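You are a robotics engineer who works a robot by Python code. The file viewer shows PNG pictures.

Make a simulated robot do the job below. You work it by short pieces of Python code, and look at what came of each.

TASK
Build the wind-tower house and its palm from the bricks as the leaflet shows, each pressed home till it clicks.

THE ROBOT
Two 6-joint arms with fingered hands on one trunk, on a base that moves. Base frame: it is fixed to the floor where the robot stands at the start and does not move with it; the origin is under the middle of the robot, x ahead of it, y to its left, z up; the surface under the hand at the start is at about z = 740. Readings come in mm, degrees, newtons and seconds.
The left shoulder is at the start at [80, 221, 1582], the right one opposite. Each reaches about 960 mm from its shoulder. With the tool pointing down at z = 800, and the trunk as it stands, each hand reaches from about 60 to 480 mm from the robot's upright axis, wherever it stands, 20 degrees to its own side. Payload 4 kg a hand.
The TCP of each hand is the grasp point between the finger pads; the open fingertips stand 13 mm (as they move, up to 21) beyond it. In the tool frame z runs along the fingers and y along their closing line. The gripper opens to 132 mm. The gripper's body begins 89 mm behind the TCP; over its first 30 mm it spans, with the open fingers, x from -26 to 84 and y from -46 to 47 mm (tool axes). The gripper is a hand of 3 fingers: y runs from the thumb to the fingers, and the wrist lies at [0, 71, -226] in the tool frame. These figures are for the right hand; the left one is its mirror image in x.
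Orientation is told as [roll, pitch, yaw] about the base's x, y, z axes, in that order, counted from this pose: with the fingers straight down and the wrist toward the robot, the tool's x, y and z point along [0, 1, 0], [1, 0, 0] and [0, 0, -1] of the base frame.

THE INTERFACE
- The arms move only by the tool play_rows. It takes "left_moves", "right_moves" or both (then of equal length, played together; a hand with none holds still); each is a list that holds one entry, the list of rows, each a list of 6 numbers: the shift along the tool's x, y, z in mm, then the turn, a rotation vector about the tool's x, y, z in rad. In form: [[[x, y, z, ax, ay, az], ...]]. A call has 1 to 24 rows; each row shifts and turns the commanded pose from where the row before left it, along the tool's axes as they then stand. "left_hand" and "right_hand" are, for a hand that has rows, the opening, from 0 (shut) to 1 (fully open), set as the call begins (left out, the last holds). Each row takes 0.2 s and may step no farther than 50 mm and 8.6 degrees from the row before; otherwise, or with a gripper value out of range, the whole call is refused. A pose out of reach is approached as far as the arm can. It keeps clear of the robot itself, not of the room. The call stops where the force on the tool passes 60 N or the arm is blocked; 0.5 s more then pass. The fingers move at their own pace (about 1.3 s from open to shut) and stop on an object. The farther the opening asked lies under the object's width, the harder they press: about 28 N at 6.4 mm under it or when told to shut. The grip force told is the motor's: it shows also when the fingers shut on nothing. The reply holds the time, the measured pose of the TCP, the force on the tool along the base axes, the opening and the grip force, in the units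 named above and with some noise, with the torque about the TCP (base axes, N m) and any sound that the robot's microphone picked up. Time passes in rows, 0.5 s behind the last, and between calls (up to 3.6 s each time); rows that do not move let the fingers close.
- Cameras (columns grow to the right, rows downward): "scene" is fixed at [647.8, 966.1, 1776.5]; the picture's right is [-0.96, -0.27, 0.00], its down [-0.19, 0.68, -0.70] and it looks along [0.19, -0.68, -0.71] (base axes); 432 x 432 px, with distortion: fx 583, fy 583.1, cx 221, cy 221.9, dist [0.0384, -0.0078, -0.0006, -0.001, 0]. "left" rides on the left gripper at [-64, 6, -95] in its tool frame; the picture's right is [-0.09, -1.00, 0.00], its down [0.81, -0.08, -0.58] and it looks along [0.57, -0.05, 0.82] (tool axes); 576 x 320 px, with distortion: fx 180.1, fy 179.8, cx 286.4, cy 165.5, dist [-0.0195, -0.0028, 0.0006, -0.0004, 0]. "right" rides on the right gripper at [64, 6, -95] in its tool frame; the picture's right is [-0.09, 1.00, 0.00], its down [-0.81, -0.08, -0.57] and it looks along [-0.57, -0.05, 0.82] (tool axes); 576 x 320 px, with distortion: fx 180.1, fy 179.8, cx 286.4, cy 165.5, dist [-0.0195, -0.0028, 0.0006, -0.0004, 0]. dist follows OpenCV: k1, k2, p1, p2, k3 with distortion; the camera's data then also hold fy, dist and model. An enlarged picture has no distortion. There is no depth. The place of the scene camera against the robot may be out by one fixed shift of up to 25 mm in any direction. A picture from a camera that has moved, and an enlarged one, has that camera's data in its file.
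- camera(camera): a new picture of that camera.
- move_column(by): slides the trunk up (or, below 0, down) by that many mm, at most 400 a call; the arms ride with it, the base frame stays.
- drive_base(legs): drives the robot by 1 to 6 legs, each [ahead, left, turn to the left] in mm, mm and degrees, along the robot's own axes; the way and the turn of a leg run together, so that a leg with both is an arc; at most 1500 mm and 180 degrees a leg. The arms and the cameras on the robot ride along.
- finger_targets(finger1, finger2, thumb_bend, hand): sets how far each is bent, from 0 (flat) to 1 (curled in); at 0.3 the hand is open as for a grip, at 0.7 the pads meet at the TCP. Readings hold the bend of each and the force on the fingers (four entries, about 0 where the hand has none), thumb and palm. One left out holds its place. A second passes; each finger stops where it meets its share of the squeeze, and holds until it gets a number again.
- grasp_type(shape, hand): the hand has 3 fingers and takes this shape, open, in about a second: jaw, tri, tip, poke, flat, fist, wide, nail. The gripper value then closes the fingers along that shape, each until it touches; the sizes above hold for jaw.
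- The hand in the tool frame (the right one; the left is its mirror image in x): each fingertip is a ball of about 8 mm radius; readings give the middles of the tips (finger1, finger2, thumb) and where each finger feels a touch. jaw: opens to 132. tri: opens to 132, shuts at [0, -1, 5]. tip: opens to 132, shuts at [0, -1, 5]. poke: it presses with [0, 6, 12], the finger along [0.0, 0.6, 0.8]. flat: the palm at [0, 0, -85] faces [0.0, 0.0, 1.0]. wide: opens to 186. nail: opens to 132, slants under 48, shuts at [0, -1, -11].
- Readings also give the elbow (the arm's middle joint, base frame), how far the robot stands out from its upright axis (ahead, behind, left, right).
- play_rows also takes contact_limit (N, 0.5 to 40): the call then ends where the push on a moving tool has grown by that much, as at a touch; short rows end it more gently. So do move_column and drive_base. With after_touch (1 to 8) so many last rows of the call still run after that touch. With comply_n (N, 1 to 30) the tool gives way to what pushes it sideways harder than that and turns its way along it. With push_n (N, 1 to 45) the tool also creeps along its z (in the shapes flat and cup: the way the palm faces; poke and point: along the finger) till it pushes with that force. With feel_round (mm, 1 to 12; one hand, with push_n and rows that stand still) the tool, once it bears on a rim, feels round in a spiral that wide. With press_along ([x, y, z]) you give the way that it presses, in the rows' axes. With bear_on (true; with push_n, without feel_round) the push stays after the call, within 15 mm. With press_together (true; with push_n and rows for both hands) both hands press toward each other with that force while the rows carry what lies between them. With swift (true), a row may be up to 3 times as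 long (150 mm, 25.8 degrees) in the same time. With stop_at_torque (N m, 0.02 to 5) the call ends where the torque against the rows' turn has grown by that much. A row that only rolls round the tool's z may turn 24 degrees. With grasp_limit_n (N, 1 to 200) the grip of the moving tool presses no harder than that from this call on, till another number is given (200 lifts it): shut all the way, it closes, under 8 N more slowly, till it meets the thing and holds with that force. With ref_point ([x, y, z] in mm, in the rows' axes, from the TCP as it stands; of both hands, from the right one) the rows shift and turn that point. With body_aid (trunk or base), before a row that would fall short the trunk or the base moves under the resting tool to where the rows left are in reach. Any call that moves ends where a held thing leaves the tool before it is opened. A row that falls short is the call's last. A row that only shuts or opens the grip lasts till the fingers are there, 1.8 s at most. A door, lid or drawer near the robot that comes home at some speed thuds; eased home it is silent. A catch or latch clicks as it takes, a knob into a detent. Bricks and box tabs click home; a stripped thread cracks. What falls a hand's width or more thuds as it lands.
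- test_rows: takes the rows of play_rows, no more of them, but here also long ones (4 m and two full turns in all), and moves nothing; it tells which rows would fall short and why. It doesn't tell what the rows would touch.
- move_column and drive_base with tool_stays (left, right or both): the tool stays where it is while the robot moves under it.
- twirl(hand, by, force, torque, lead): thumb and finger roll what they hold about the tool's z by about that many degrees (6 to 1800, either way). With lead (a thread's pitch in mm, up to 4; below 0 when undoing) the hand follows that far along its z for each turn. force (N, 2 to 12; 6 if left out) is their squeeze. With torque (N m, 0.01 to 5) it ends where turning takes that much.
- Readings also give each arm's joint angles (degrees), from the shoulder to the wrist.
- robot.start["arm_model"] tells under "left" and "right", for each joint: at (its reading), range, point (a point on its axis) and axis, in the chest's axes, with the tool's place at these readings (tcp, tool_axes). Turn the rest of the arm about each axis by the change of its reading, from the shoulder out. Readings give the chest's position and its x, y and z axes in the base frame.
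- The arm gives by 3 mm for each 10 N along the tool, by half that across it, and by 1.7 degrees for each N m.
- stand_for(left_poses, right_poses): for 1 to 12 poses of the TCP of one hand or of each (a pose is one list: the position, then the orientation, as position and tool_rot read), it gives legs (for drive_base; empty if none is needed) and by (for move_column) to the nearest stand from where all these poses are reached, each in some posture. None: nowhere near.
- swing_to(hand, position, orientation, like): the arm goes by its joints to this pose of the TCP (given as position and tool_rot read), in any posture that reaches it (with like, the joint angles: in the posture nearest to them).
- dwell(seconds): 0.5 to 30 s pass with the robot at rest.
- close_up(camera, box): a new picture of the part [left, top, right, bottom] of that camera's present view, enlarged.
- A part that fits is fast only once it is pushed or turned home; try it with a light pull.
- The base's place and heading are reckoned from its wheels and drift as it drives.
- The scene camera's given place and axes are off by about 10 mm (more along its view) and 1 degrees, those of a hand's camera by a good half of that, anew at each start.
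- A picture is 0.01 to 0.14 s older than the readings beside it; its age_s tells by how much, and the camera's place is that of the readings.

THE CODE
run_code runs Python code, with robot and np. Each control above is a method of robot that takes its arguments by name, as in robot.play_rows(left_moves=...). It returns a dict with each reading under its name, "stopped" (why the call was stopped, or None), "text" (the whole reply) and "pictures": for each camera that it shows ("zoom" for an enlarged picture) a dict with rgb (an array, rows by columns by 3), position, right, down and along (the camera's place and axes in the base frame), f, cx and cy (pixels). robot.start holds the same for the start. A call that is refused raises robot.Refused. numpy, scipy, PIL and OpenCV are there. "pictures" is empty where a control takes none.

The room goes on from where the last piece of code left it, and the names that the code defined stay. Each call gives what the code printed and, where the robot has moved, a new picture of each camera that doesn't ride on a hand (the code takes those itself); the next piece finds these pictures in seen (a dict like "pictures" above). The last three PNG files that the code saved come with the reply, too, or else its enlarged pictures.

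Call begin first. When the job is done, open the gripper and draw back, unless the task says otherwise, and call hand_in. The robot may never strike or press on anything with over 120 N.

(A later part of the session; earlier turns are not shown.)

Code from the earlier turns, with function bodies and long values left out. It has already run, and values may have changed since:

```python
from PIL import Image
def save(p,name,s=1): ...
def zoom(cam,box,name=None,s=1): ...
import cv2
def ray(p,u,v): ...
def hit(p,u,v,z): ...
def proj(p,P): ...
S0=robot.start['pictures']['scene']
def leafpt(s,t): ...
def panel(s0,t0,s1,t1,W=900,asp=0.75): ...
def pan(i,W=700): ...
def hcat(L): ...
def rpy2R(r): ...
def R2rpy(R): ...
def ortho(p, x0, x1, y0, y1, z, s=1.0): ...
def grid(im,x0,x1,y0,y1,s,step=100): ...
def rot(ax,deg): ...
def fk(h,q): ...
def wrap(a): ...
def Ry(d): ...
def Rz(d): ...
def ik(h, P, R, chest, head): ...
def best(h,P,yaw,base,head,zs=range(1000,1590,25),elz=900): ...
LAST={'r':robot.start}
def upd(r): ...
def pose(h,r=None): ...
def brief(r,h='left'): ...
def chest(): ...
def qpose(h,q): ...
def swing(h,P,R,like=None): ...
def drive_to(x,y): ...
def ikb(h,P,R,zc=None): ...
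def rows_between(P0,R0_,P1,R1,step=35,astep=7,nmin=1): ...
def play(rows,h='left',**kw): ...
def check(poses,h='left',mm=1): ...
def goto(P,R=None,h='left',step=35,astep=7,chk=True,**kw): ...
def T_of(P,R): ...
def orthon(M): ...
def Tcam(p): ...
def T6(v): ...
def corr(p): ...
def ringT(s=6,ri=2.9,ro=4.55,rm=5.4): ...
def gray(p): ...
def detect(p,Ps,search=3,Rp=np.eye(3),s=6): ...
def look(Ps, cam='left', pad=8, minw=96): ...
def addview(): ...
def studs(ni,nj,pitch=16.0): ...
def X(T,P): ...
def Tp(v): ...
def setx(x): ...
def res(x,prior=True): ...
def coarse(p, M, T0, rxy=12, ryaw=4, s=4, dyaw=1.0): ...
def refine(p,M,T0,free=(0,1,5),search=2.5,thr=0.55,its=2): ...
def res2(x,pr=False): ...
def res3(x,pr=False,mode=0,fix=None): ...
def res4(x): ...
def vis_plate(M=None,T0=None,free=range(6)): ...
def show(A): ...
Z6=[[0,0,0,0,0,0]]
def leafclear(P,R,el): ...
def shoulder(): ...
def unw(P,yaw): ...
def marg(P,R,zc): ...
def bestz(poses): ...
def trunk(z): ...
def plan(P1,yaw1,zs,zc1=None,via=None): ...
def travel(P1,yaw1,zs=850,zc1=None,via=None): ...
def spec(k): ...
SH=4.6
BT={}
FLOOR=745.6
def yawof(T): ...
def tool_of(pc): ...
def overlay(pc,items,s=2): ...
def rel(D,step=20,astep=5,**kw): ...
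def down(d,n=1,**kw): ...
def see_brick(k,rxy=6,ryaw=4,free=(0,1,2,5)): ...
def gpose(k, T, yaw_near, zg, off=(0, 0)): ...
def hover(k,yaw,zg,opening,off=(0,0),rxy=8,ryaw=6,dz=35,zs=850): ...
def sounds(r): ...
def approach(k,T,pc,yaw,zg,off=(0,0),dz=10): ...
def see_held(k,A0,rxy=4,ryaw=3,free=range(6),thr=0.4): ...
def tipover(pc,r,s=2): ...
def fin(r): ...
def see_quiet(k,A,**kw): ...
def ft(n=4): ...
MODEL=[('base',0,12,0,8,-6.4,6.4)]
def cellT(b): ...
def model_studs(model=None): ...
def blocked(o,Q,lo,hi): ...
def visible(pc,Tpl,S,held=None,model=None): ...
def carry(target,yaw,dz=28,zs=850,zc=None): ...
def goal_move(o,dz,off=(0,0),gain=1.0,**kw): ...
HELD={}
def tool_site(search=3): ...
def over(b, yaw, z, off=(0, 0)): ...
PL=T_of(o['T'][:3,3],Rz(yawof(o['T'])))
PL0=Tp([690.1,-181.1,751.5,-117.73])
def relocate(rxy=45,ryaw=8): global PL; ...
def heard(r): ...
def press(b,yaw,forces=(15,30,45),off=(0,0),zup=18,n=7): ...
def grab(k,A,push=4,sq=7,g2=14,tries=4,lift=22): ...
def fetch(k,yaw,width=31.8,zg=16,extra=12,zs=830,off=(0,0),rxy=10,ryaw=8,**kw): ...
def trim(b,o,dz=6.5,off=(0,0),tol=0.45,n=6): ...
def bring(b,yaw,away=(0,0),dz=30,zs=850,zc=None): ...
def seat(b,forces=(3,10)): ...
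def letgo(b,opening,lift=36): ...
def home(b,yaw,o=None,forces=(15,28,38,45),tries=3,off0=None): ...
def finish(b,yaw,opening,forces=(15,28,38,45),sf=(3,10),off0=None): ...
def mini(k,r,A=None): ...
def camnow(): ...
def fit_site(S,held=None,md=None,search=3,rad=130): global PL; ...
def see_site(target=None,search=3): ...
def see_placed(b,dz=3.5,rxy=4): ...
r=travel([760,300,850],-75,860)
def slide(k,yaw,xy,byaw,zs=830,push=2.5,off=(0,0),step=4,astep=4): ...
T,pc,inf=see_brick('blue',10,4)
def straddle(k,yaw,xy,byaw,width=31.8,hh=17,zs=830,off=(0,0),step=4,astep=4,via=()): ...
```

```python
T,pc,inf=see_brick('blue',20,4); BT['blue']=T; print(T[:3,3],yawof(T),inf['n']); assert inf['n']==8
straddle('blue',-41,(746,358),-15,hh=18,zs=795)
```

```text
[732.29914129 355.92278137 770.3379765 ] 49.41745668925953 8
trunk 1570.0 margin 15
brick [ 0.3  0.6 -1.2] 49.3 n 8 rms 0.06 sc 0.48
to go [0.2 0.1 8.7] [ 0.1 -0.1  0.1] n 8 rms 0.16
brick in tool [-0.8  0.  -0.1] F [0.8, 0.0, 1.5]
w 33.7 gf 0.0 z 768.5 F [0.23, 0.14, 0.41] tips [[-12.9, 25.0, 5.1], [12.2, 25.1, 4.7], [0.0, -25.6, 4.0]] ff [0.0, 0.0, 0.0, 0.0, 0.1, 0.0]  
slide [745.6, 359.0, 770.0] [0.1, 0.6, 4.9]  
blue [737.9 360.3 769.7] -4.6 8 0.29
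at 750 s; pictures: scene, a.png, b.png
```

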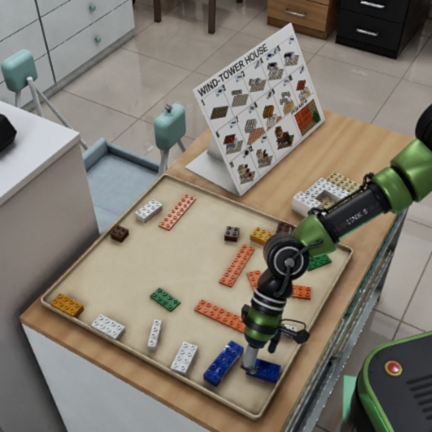

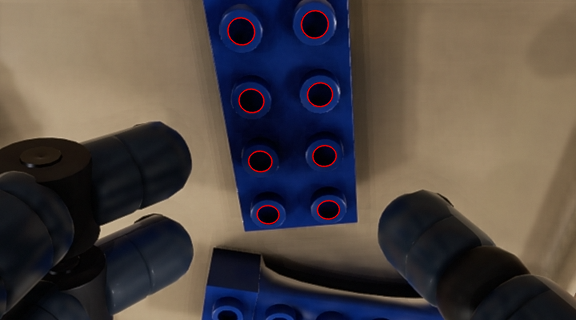

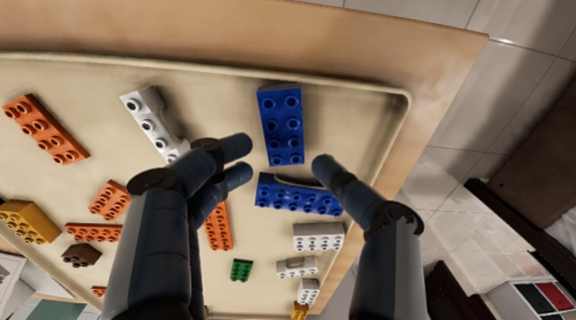

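```python
def grab(k,A,push=4,sq=7,g2=14,tries=5,lift=22,hmax=15.5):
    r=play(Z6*8,push_n=push); A=mini(k,r,A)
    r=play(Z6*8,push_n=push,hand=0,grasp_limit_n=sq); A=mini(k,r,A)
    for i in range(tries+1):
        if r['left_finger forces'][4]>0.4*sq: break
        hb=X(np.linalg.inv(A),np.array(r['left_fingertips']))[:,2].mean()+spec(k)[2]+SH
        if i==tries or hb>hmax: print('no pad force'); return A,False
        r=play(Z6*3,push_n=push+(2 if hb>12.5 else 0)); A=mini(k,r,A)
    r=play([[0,0,-lift,0,0,0]]+Z6*2); A=mini(k,r,A)
    up=(T_of(*pose('left'))@A)[2,3]-spec(k)[2]-SH-FLOOR
    if r['stopped'] or up<lift-14: print('NOT HELD'); return A,False
    if g2!=sq: r=play(Z6*4,hand=0,grasp_limit_n=g2); A=mini(k,r,A)
    HELD.clear(); HELD.update(k=k,A=A); return A,True
A,ok=fetch('blue',-95,zs=795)
if ok:
    TGT=('blue',2,6,6,8,19.2,19.2)
    o=bring(TGT,153,away=(1,0),dz=32)
```

```text
trunk 1585.0 margin 13
brick [ 0.1  0.3 -0.9] -4.3 n 8 rms 0.32 sc 0.59
to go [0.1 0.5 9.5] [-0.2 -0.   0. ] n 8 rms 0.27
brick in tool [ 0.3 -0.3 -7.9] F [0.2, -0.1, 0.9]
h [8.8 9.1 9.4] xy [ 0.4 -0.5] tilt [-0.2 -0. ] up -0.5 n8/0.19 w 45.0 sp 60.9 gf 0.0 F [-0.18, -0.53, 3.08] ff [0.0, 0.7, 0.0]  
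h [11.3 10.9 13.2] xy [ 0.6 -4.3] tilt [-0.1 -0.2] up 0.0 n8/0.25 w 22.5 sp 40.7 gf 6.9 F [-0.58, -1.25, 6.92] ff [0.0, 0.0, 0.0]  
h [13.  12.3 13.6] xy [ 0.7 -3.7] tilt [-0.2  0.3] up 0.7 n8/0.22 w 22.6 sp 38.4 gf 7.6 F [-0.18, -1.23, 4.56] ff [2.1, 2.5, 4.7]  
h [13.2 12.5 13.2] xy [ 0.7 -3.4] tilt [-0.1  1. ] up 21.6 n8/0.24 w 21.8 sp 37.3 gf 6.8 F [-0.28, -0.39, 1.04] ff [3.4, 3.7, 7.1]  
h [12.6 12.8 12.9] xy [ 0.7 -3.2] tilt [0.3 1.8] up 21.3 n8/0.26 w 20.6 sp 36.8 gf 14.2 F [0.37, 0.14, 0.24] ff [6.3, 7.1, 13.4]  
off [ 1.99  3.25 33.06] rot [ 1.2  0.6 -0. ] site 27/27 0.11 held 8 0.41 F [-0.6  1.1 -1.5] ff 15.1 
off [ 1.3   0.24 25.5 ] rot [ 0.5 -0.3 -0.1] site 28/28 0.11 held 8 0.39 F [-0.2 -0.5 -0.6] ff 15.0 
off [ 1.91 -0.62  9.01] rot [-0.2 -0.5 -0. ] site 31/31 0.09 held 8 0.30 F [0.3 0.9 1.4] ff 15.0 
off [ 0.03 -0.01  6.05] rot [-0.   0.1 -0.1] site 32/32 0.09 held 8 0.35 F [-0.1 -0.2 -0. ] ff 15.0
at 773 s; pictures: scene, a.png
```

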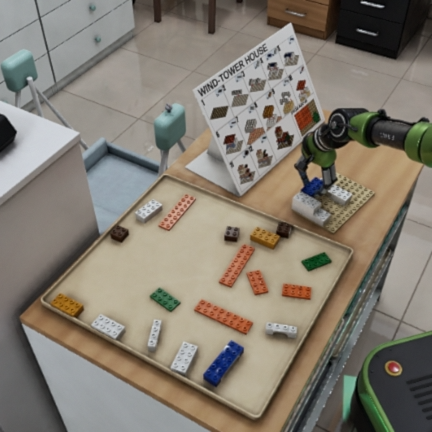

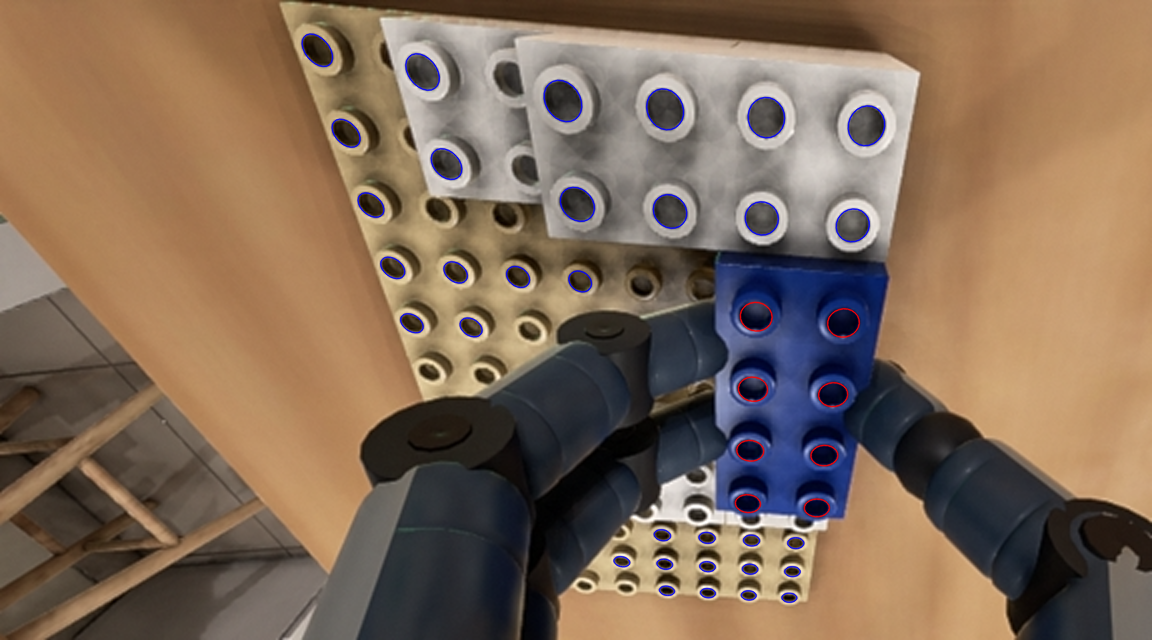

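```python
o,ok=finish(TGT,153,50); print(ok,PL[:3,3]-PL0[:3,3])
```

```text
off [0.39 0.29 3.33] rot [-0.7 -0.1  0. ] site 26/26 0.09 held 8 0.25 F [-0.1  0.2  1.5] ff 14.1 
off [0.39 0.47 3.04] rot [-1.3 -0.   0.1] site 28/28 0.09 held 8 0.23 F [-1.1  2.1  7.8] ff 14.5 
  open F [-0.3, -0.4, 0.5] 
blue lies off [0.21 0.52 3.31] rot [-1.39  0.27  0.08] site 39/39 0.06 brick 8 0.16
 press at [-4.2 -1.2]
  push 15 z 14.4 F [-0.2, 1.4, 14.0]  
  push 28 z 10.0 F [0.0, 3.9, 29.0]  ['heard: click']
blue lies off [0.   0.17 0.39] rot [-0.21  0.75  0.09] site 51/51 0.08 brick 8 0.19
True [-29.35722886  13.19866076  -0.26195026]
at 793 s; pictures: scene, a.png
```

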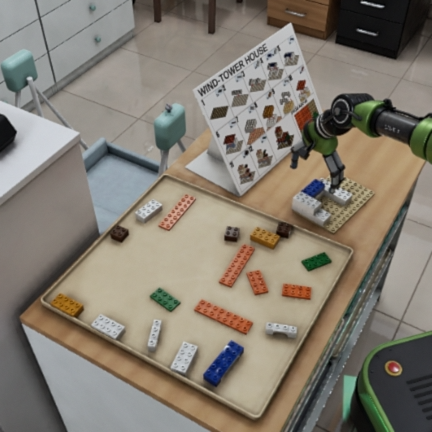

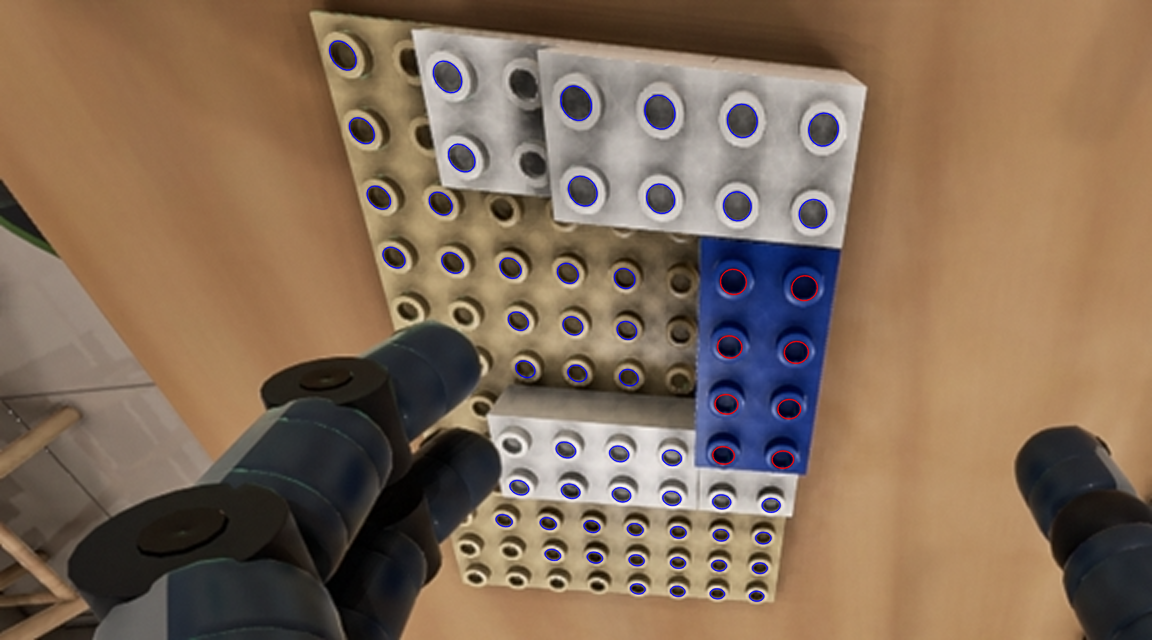

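```python
_detect=detect
def detect(p,Ps,search=3,Rp=np.eye(3),s=6):
    a=_detect(p,Ps,search,Rp,s)
    if 'pchroma' not in p:
        c=np.asarray(p['rgb']).astype(np.float32); q={k:v for k,v in p.items() if k!='g'}; q['g']=c.max(2)-c.min(2); q['sat']=cv2.blur(q['g'],(9,9))/(cv2.blur(c.max(2),(9,9))+5); p['pchroma']=q
    q=p['pchroma']; uv=np.round(proj(p,np.array(Ps))).astype(int); sat=q['sat'][np.clip(uv[:,1],0,q['g'].shape[0]-1),np.clip(uv[:,0],0,q['g'].shape[1]-1)]
    idx=np.where(sat>0.55)[0]
    if len(idx):
        b=_detect(q,np.array(Ps)[idx],search,Rp,s)
        for i,bb in zip(idx,b):
            if bb[2]>a[i,2]: a[i]=bb
    return a
o=see_placed(TGT)
r=down(-30,2)
A,ok=fetch('wA',-115,width=63.8,push=4,sq=8,extra=10)
if ok:
    TGT=('wA',6,8,4,8,19.2,19.2)
    o=bring(TGT,153,away=(1,0),dz=32)
```

```text
blue lies off [-0.01  0.06  0.24] rot [ 0.21  0.34 -0.03] site 49/49 0.09 brick 8 0.07
trunk 1225.0 margin 24
brick [ 1.3  0.2 -0.8] 64.4 n 8 rms 0.44 sc 0.75
Traceback (most recent call last):
  File "code86", line 16, in <module>
    A,ok=fetch('wA',-115,width=63.8,push=4,sq=8,extra=10)
         ~~~~~^^^^^^^^^^^^^^^^^^^^^^^^^^^^^^^^^^^^^^^^^^^
  File "code69", line 16, in fetch
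    T,pc,inf=hover(k,yaw,zg,(width+extra)/132,off=off,rxy=rxy,ryaw=ryaw,zs=zs); assert inf['n']>=0.7*spec(k)[0]*spec(k)[1] and inf['rms']<0.4; BT[k]=T
                                                                                       ^^^^^^^^^^^^^^^^^^^^^^^^^^^^^^^^^^^^^^^^^^^^^^^^^^^^^^
AssertionError
at 807 s; pictures: scene, a.png
```

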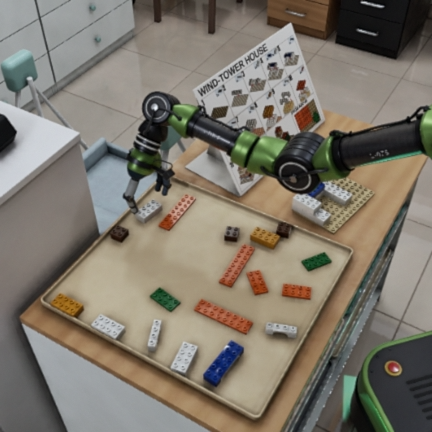

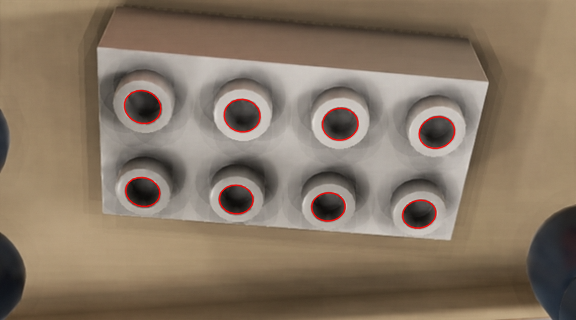

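```python
def fetch(k,yaw,width=31.8,zg=16,extra=12,zs=830,off=(0,0),rxy=10,ryaw=8,**kw):
    T,pc,inf=hover(k,yaw,zg,(width+extra)/132,off=off,rxy=rxy,ryaw=ryaw,zs=zs); assert inf['n']>=0.8*spec(k)[0]*spec(k)[1] and inf['rms']<0.9; BT[k]=T
    A=approach(k,T,pc,yaw,zg,off=off)
    return grab(k,A,**kw)
A,ok=fetch('wA',-115,width=63.8,push=4,sq=8,extra=9,zs=790)
if ok:
    TGT=('wA',6,8,4,8,19.2,19.2)
    o=bring(TGT,153,away=(1,0),dz=32)
```

```text
trunk 1240.0 margin 23
brick [0.8 0.1 0.7] 64.3 n 8 rms 0.36 sc 0.74
to go [-1.2  0.2  9.5] [ 0.2 -0.   0.3] n 8 rms 0.42
brick in tool [ 0.2  0.3 -7.2] F [0.3, 0.6, 0.2]
h [ 8.8  8.1 10.4] xy [ 1.1 -0.1] tilt [-0.6 -0.3] up -0.1 n8/0.32 w 72.8 sp 89.9 gf 0.0 F [-0.45, -0.05, 3.12] ff [0.0, 0.0, 0.0]  
h [10.2  9.1 11.5] xy [ 2.2 -2.7] tilt [-0.6 -0.5] up -0.5 n8/0.31 w 55.2 sp 71.2 gf 8.4 F [-0.39, 0.21, 4.42] ff [2.4, 1.4, 3.9]  
h [ 9.8 10.8 11.9] xy [ 2.7 -2.2] tilt [ 0.  -0.1] up 18.9 n8/0.35 w 53.1 sp 69.5 gf 8.0 F [-0.39, -0.45, 0.35] ff [3.1, 4.2, 7.2]  
h [ 9.9 11.1 11.3] xy [ 2.8 -1.8] tilt [0.5 0.1] up 18.6 n8/0.38 w 52.2 sp 69.4 gf 13.9 F [0.16, 0.31, 0.14] ff [6.1, 7.3, 13.5]  
off [-0.9   1.14 33.14] rot [0.2 0.9 0. ] site 39/39 0.23 held 8 0.10 F [ 0.   0.2 -0.6] ff 14.5 
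off [ 2.07 -0.21 25.97] rot [0.1 0.2 0.1] site 34/34 0.28 held 8 0.10 F [ 0.5  0.  -0.7] ff 14.5 
off [1.39 0.11 8.94] rot [-0.  -0.5  0.1] site 39/39 0.29 held 8 0.10 F [ 0.3 -1.3 -0.9] ff 14.6 
off [-0.1  -0.05  6.44] rot [0. 0. 0.] site 40/40 0.27 held 8 0.12 F [-0.  -0.2 -0. ] ff 14.6
at 833 s; pictures: scene, a.png
```

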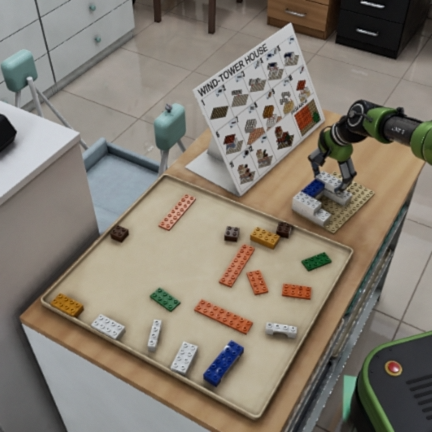

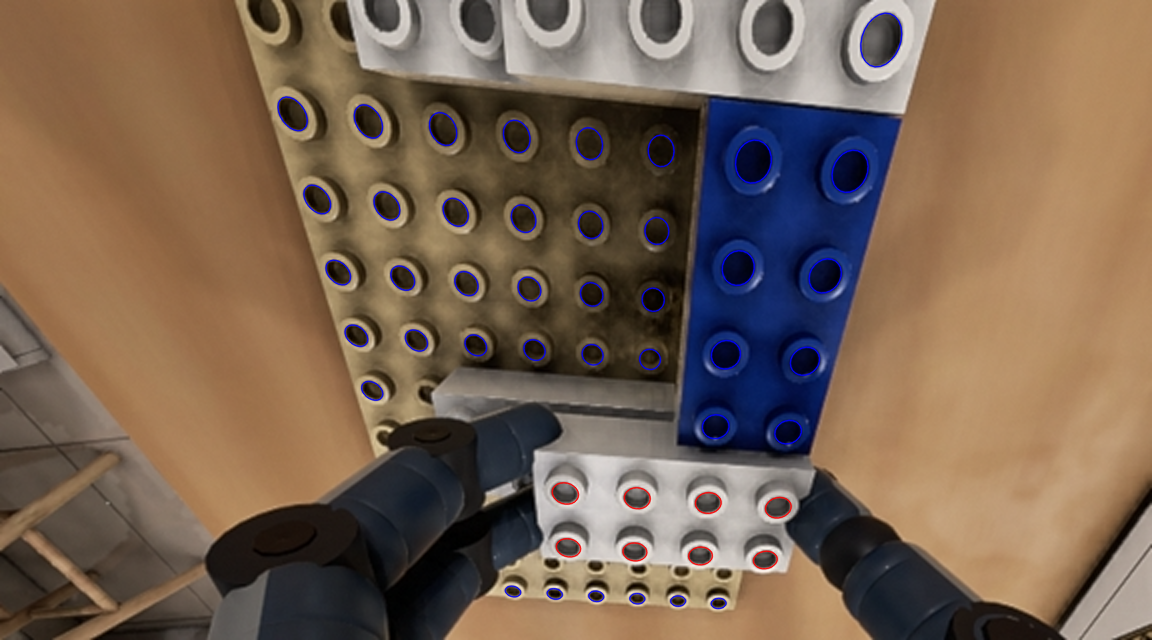

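```python
o,ok=finish(TGT,-116,80); print(ok,PL[:3,3]-PL0[:3,3])
for b in MODEL[-3:-1]: see_placed(b)
```

```text
off [0.19 0.03 3.41] rot [ 0.1 -0.1  0.1] site 39/39 0.29 held 8 0.10 F [-0.3 -0.4  0.8] ff 14.7 
off [0.22 0.02 3.14] rot [ 0.2 -0.1  0. ] site 39/39 0.27 held 8 0.10 F [-0.3  1.7  7.9] ff 14.7 
  open F [-0.1, 0.1, -0.7] 
wA lies off [0.06 0.07 3.3 ] rot [ 0.12 -0.25 -0.01] site 50/50 0.21 brick 8 0.03
 press at [-1. -0.]
  push 15 z 11.7 F [-0.4, 0.7, 14.1]  
  push 28 z 9.1 F [-3.0, 1.6, 24.2]  
  push 38 z 8.7 F [-3.5, 2.6, 39.1]  ['heard: click']
wA lies off [-0.1   0.11 -0.06] rot [ 0.14  0.   -0.01] site 74/74 0.13 brick 8 0.07
True [-28.22432493  13.5117779   -0.3464857 ]
wE lies off [-0.27  0.15 -0.19] rot [0.09 0.26 0.06] site 81/81 0.13 brick 7 0.15
blue lies off [-0.05 -0.1   0.11] rot [-0.46  0.07  0.29] site 80/80 0.12 brick 8 0.38
at 859 s; pictures: scene, a.png
```

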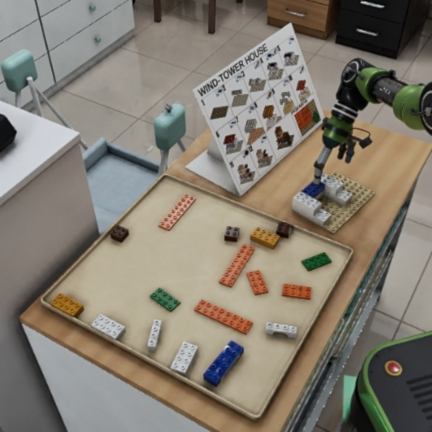

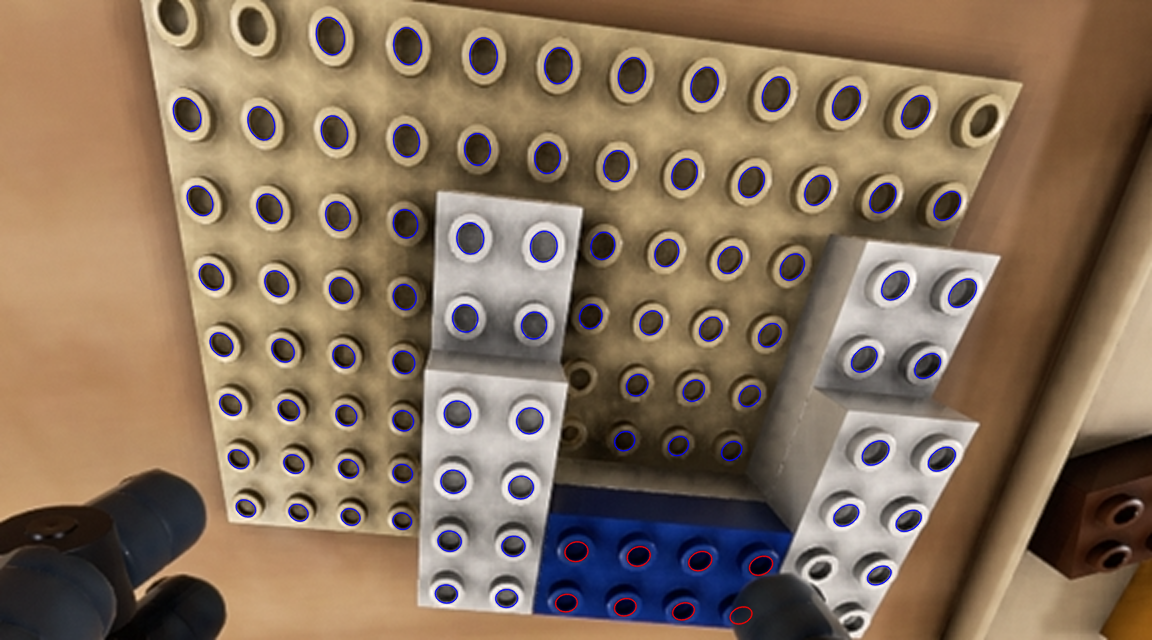

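```python
r=down(-30,2)
straddle('barch',-21,(786,371),69,hh=17)
pc=corr(look(X(BT['barch'],studs(6,2)),pad=25)); save(pc,'c.png',2)
ps=zoom('scene',[195,335,267,407],'b.png',1.5)
```

```text
trunk 1480.0 margin 11
brick [0.1 0.  1.9] 69.2 n 12 rms 0.15 sc 0.46
to go [-0.3  0.7  9.1] [ 0.1 -0.   0.1] n 12 rms 0.23
brick in tool [-0.3 -0.2 -0.5] F [-0.5, 0.3, -0.4]
w 33.1 gf 0.0 z 768.7 F [0.23, -0.01, -0.06] tips [[-12.2, 24.2, 4.6], [12.4, 24.4, 5.2], [0.4, -25.8, 4.1]] ff [0.1, 0.0, 0.0, 0.0, 0.0, 0.1]  
slide [787.5, 370.1, 767.7] [-0.1, -0.4, -0.2]  
barch [789.7 374.8 768.6] 66.8 12 0.17
at 879 s; pictures: scene, a.png, c.png, b.png
```

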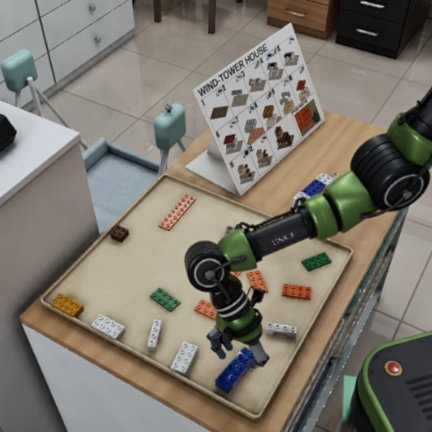

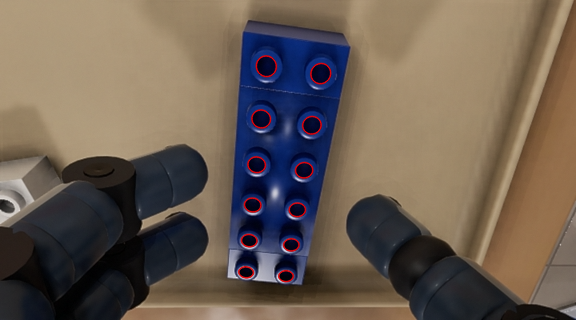

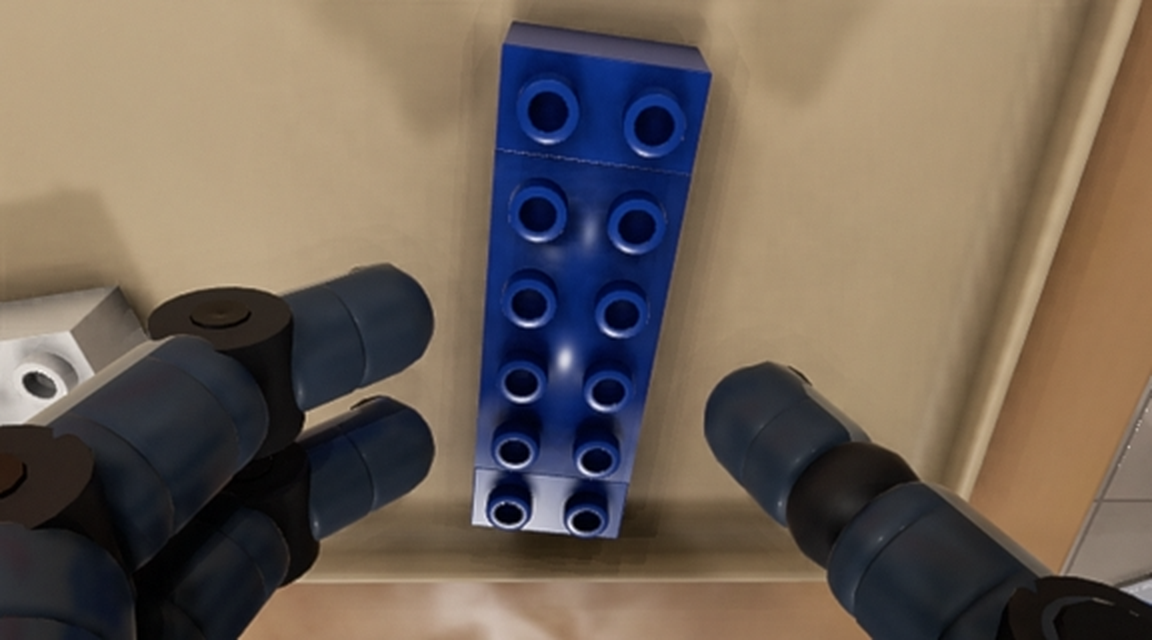

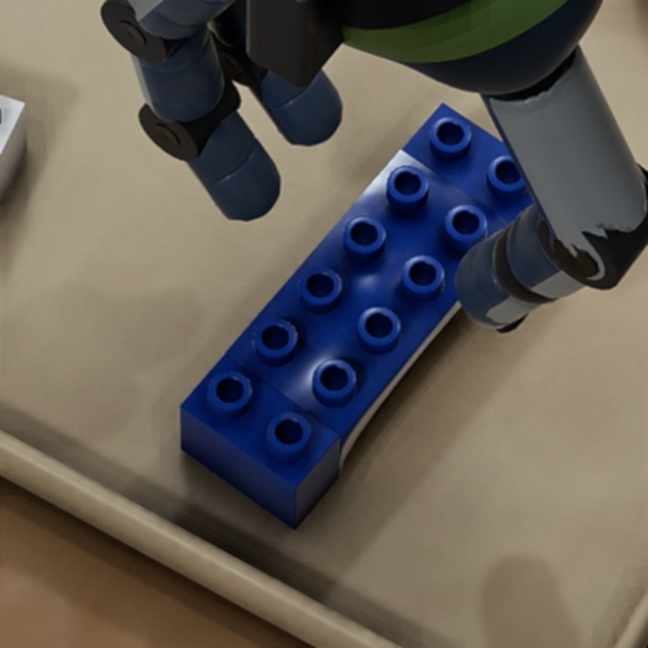

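```python
r=down(-20,2); r=play(Z6*4,hand=1.0)
r=travel([745,385,815],-100,815)
T,pc,inf=see_brick('barch',6,4); BT['barch']=T; print(T[:3,3],yawof(T),inf['n'])
side=-1 if (X(T,[0,-16,0])[0]<T[0,3]) else 1
pc=corr(look(X(T,[[-48,16*side,-24],[48,16*side,-24],[-48,16*side,0],[48,16*side,0]]),pad=10))
xx,zz=np.meshgrid(np.arange(-55,55,0.1),np.arange(28,-4,-0.1)); m=proj(pc,X(T,np.stack([xx,np.full_like(xx,15.9*side),zz-23.8],-1))).astype(np.float32)
im=cv2.remap(np.asarray(pc['rgb']).astype(np.uint8),m[...,0],m[...,1],cv2.INTER_CUBIC); im=np.clip(im*1.8,0,255).astype(np.uint8)
for z in [0,6.4,12.8,19.2]: cv2.line(im,(0,int((28-z)*10)),(1100,int((28-z)*10)),(255,255,0),1)
for x_ in [-32,-16,0,16,32]: cv2.line(im,(int((x_+55)*10),0),(int((x_+55)*10),320),(255,255,0),1)
Image.fromarray(im).save('a.png')
```

```text
[789.04929568 374.00910159 769.74613129] 66.71424873520137 12
at 885 s; pictures: scene, a.png
```

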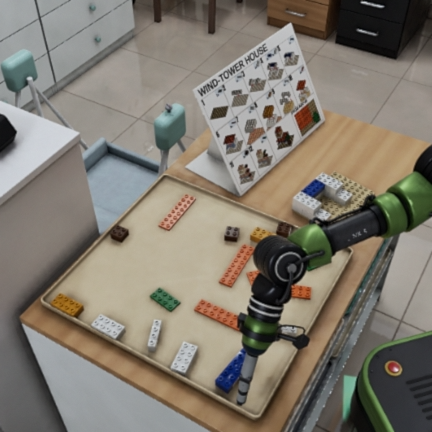

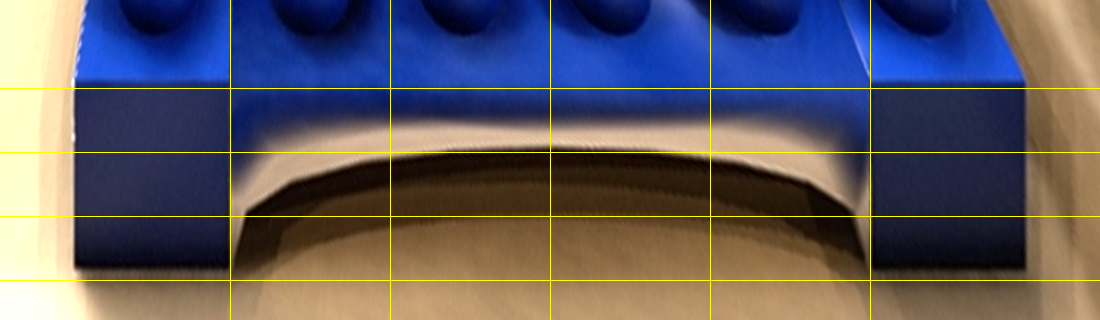

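```python
k='barch'; OFF=(-18,0)
T,pc,inf=hover(k,-23,17,42/132,off=OFF,zs=810); BT[k]=T
A=approach(k,T,pc,-23,17,off=OFF)
r=play(Z6*6,hand=0,grasp_limit_n=7); A=mini(k,r,A)
if r['left_finger forces'][4]>2.5:
    r=play([[0,0,-22,0,0,0]]+Z6*2); A=mini(k,r,A)
```

```text
trunk 1510.0 margin 15
brick [ 1.2 -0.2 -1.8] 66.8 n 12 rms 0.23 sc 0.42
to go [ 0.2 -0.2  9.9] [-0.2 -0.1  0.2] n 12 rms 0.33
brick in tool [18.1  0.5 -5.9] F [0.1, 0.0, 0.6]
h [14.5 14.2 15.1] xy [15.4 -2. ] tilt [0.3 0.2] up 0.1 n12/0.33 w 21.0 sp 39.0 gf 7.0 F [0.52, 0.05, 4.28] ff [2.9, 3.3, 6.1]  
h [13.7 14.3 14.1] xy [15.  -1.9] tilt [-0.1  0.9] up 21.1 n12/0.36 w 21.1 sp 36.7 gf 6.8 F [-0.23, -0.43, 0.45] ff [3.5, 3.8, 7.3]
at 897 s; pictures: scene, a.png
```

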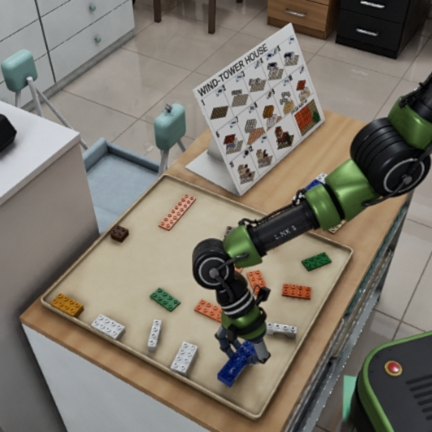

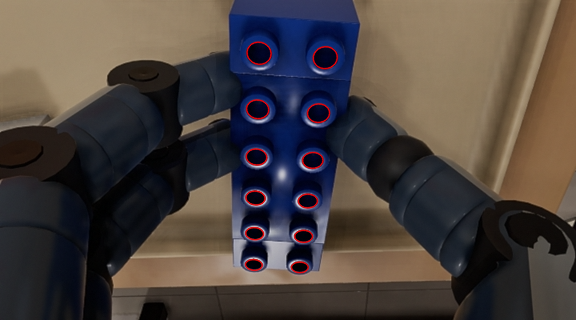

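```python
r=play(Z6*4,hand=0,grasp_limit_n=11); A=mini(k,r,A)
HELD.clear(); HELD.update(k=k,A=A)
TGT=('barch',1,7,2,4,19.2,19.2)
o=bring(TGT,153,away=(0,-1),dz=32); brief(LAST['r'])
```

```text
h [13.5 13.4 13.8] xy [15.  -1.9] tilt [1.1 1.4] up 21.2 n12/0.40 w 20.2 sp 36.0 gf 10.7 F [0.09, 0.18, -0.12] ff [4.5, 5.7, 10.2]  
off [-1.1   0.86 31.81] rot [1.3 0.9 0.1] site 24/25 0.19 held 12 0.22 F [ 0.5 -0.9 -0.3] ff 11.4 
off [-0.15 -1.37 26.63] rot [-0.1 -0.2  0.1] site 25/26 0.19 held 12 0.21 F [ 1.4 -0.6  0. ] ff 11.4 
off [-0.5  -2.03  8.02] rot [-0.  -0.2  0.1] site 26/26 0.28 held 12 0.21 F [ 0.7 -0.9 -0.6] ff 11.3 
off [-0.34 -0.19  7.4 ] rot [ 0.  -0.2  0.1] site 26/27 0.27 held 12 0.21 F [ 0.4 -0.4 -0.2] ff 11.3 
pos [666.7, -115.9, 792.4] rot [0.9, -1.4, 151.2] F [-0.5, 0.9, 1.4] w 20.2 gf 11.3 q [15.5, -16.5, 0.0, 84.6, -16.1, -31.0, -154.3]
at 912 s; pictures: scene, a.png
```

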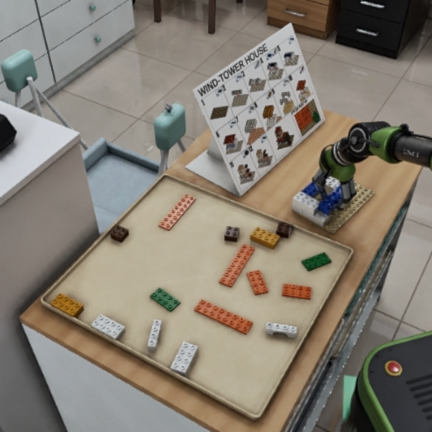

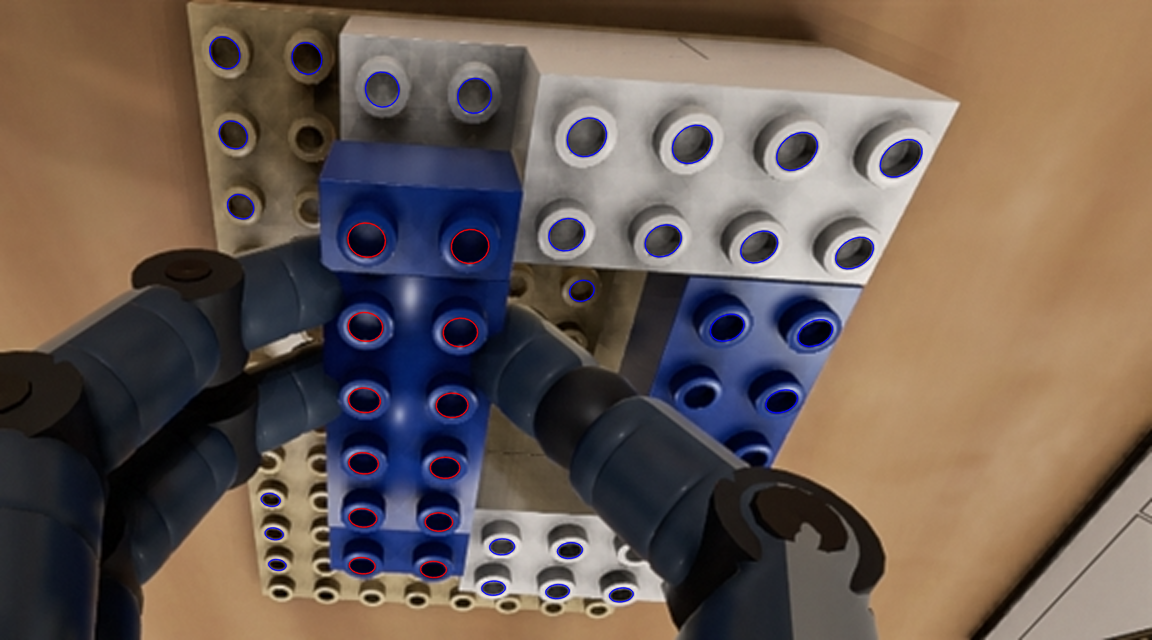

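```python
o,ok=finish(TGT,153,42,forces=(10,20,30),sf=(3,6)); print(ok,PL[:3,3]-PL0[:3,3])
```

```text
off [-0.08  0.16  3.38] rot [ 0. -0.  0.] site 26/26 0.28 held 12 0.22 F [0.2 0.4 0.7] ff 11.8 
off [-0.07  0.21  3.23] rot [-0.1 -0.1  0. ] site 26/26 0.29 held 12 0.21 F [-0.5  1.2  5.4] ff 11.9 
  open F [-0.1, 0.3, 0.9] 
barch lies off [-0.17  0.12  3.33] rot [-0.2   0.17 -0.03] site 32/32 0.25 brick 12 0.16
 press at [0. 1.]
  push 10 z 11.6 F [-0.4, 0.6, 9.3]  
  push 20 z 9.0 F [0.3, 3.3, 19.8]  ['heard: click']
barch lies off [-0.08  0.02  0.23] rot [ 0.03  0.33 -0.05] site 56/56 0.15 brick 12 0.12
True [-30.15223743  14.0673638   -0.0686707 ]
at 935 s; pictures: scene, a.png
```

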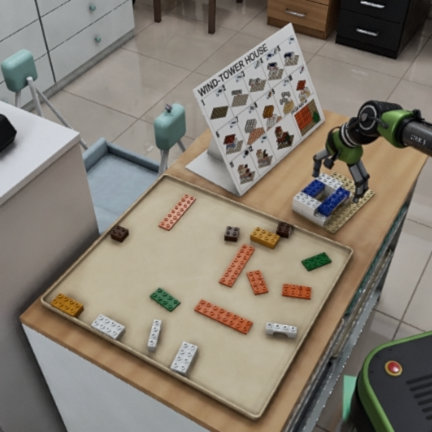

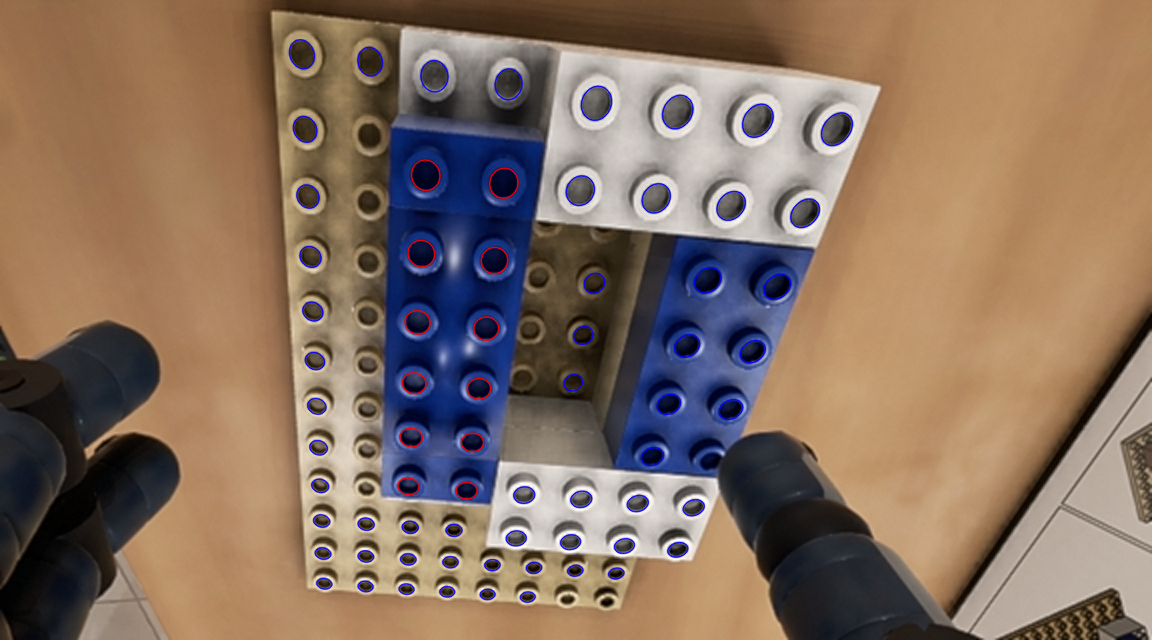

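```python
r=down(-30,2)
k='o8B'
r=upd(robot.grasp_type(shape='wide',hand='left')); r=play(Z6*6,hand=138/186); fin(r)
T,pc,inf=hover(k,-14,14,138/186,zs=850); BT[k]=T
A=approach(k,T,pc,-14,14)
r=play(Z6*8,push_n=3); A=mini(k,r,A); print(r['left_fingertips'])
r=play(Z6*8,push_n=3,hand=0,grasp_limit_n=6); A=mini(k,r,A); print(r['left_fingertips'],r.get('left_touch'))
save(robot.camera(camera='left')['pictures']['left'],'b.png',1.5)
```

```text
w 140.2 gf 0.0 z 863.9 F [-0.03, -0.11, -0.11] tips [[-12.1, 76.8, 3.3], [12.1, 76.8, 2.7], [0.3, -76.9, 1.9]] ff [0.0, 0.0, 0.0, 0.0, 0.1, 0.1]  
trunk 1495.0 margin 5
brick [-0.4 -0.6 -0.9] -14.4 n 16 rms 0.04 sc 0.71
to go [-0.3 -0.4 10.8] [-0.3  0.4  0.4] n 16 rms 0.08
brick in tool [ 0.2 -0.5  3. ] F [-0.2, -0.2, 0.8]
h [6.8 7.4 8. ] xy [-0.3  0.7] tilt [0.1 0. ] up -0.2 n16/0.14 w 129.2 sp 149.4 gf 1.0 F [-0.07, -0.11, 3.72] ff [0.1, 0.0, 0.0]  
[[-12.4, 74.9, 5.3], [12.3, 73.9, 4.8], [0.3, -75.0, 4.2]]
h [12.2 13.2 15. ] xy [0.2 3.5] tilt [-0.  -0.5] up 0.0 n13/0.28 w 91.6 sp 106.2 gf 5.9 F [1.36, -0.49, 6.97] ff [0.7, 0.7, 1.4]  
[[-12.5, 53.0, 5.9], [11.6, 53.2, 4.9], [0.2, -53.1, 4.1]] [[-9.7, 49.2, 9.5], [10.0, 48.6, 9.1], [-1.1, -55.1, 10.9]]
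at 958 s; pictures: scene, a.png, b.png
```

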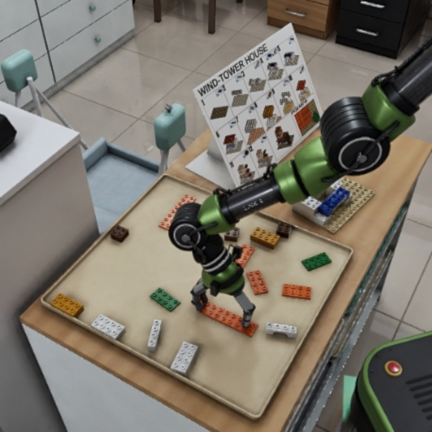

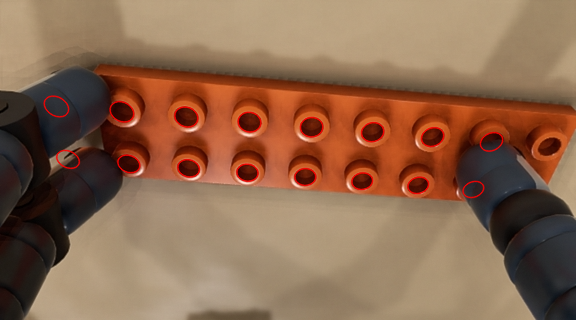

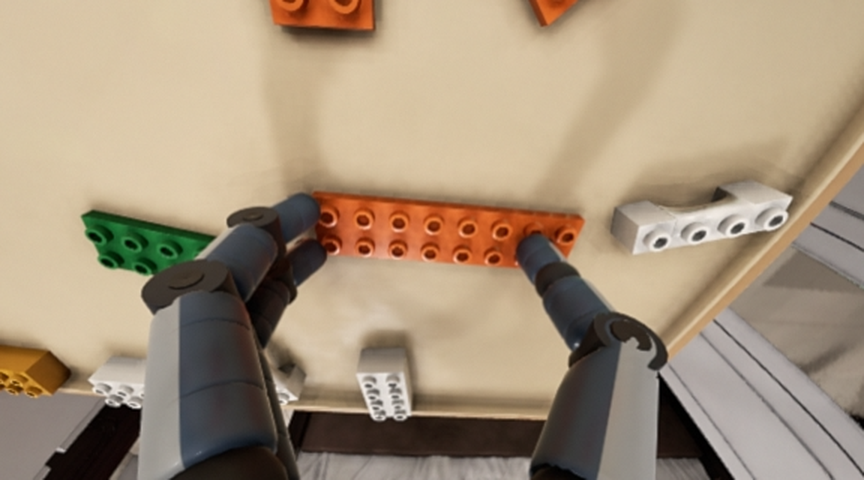

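```python
r=play([[0,0,-8,0,0,0]]*2+Z6); fin(r)
r=play([[0,0,-8,0,0,0]]*3+Z6*3,hand=0.6); fin(r)
T,pc,inf=see_brick(k,20,5); BT[k]=T; print(T[:3,3],yawof(T),inf['n'])
r=upd(robot.grasp_type(shape='nail',hand='left')); r=play(Z6*6,hand=42/132); fin(r)
T,pc,inf=hover(k,-104,1,42/132,zs=810,dz=40); BT[k]=T
A=approach(k,T,pc,-104,1)
r=play(Z6*8,push_n=3); A=mini(k,r,A)
r=play(Z6*8,push_n=3,hand=0,grasp_limit_n=5); A=mini(k,r,A); print(r['left_fingertips'],r.get('left_touch'))
pc=corr(zoom('left',[180,90,400,212])); Image.fromarray(tipover(pc,r)).save('b.png')
uv=proj(S0,pose('left')[0]); zoom('scene',[int(uv[0]-36),int(uv[1]-42),int(uv[0]+36),int(uv[1]+30)],'c.png',1.5);
```

```text
w 77.6 gf 5.5 z 778.1 F [-0.3, -0.4, 0.1] tips [[-12.3, 46.1, 5.8], [12.3, 45.8, 5.1], [-0.3, -47.0, 5.1]] ff [2.0, 2.0, 0.2, 0.1, 34.0, 0.0]  
w 110.6 gf 0.0 z 800.9 F [0.1, -0.05, 0.0] tips [[-11.6, 63.5, 5.4], [11.8, 63.0, 4.4], [-0.3, -65.3, 4.0]] ff [0.1, 0.0, 0.0, 0.0, 15.9, 0.0]  
[828.49224551 261.76389253 761.67376535] -21.644628640692886 5
w 41.8 gf 0.0 z 800.9 F [0.08, 0.03, 0.14] tips [[-12.5, 29.0, -10.5], [11.6, 29.2, -11.7], [0.5, -30.2, -11.6]] ff [0.0, 0.0, 0.0, 0.1, 0.1, 0.1]  
trunk 1555.0 margin 27
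brick [ 5.  -6.8 -5.5] -19.8 n 16 rms 0.08 sc 0.31
to go [-0.7  0.3  9.1] [-0.2 -0.2  0. ] n 16 rms 0.1
brick in tool [ 0.8  0.3 -9.6] F [-0.8, 0.2, -0.2]
h [8.2 9.5 9.5] xy [-0.2  0.8] tilt [ 0.1 -0.1] up 0.7 n16/0.09 w 42.1 sp 59.3 gf 0.2 F [-0.07, 0.47, 1.51] ff [0.0, 0.0, 0.0]  
h [ 8.7  8.7 11.6] xy [ 0.3 -3. ] tilt [ 0.  -0.9] up 1.4 n16/0.14 w 20.3 sp 37.0 gf 4.7 F [0.46, 0.49, 3.45] ff [2.5, 2.6, 6.6]  
[[-11.5, 17.7, -10.0], [11.9, 17.6, -10.0], [0.7, -19.3, -12.3]] [[-11.7, 13.2, -2.8], [12.6, 13.2, -3.5], [0.1, -17.5, -4.3]]
at 979 s; pictures: scene, a.png, b.png, c.png
```

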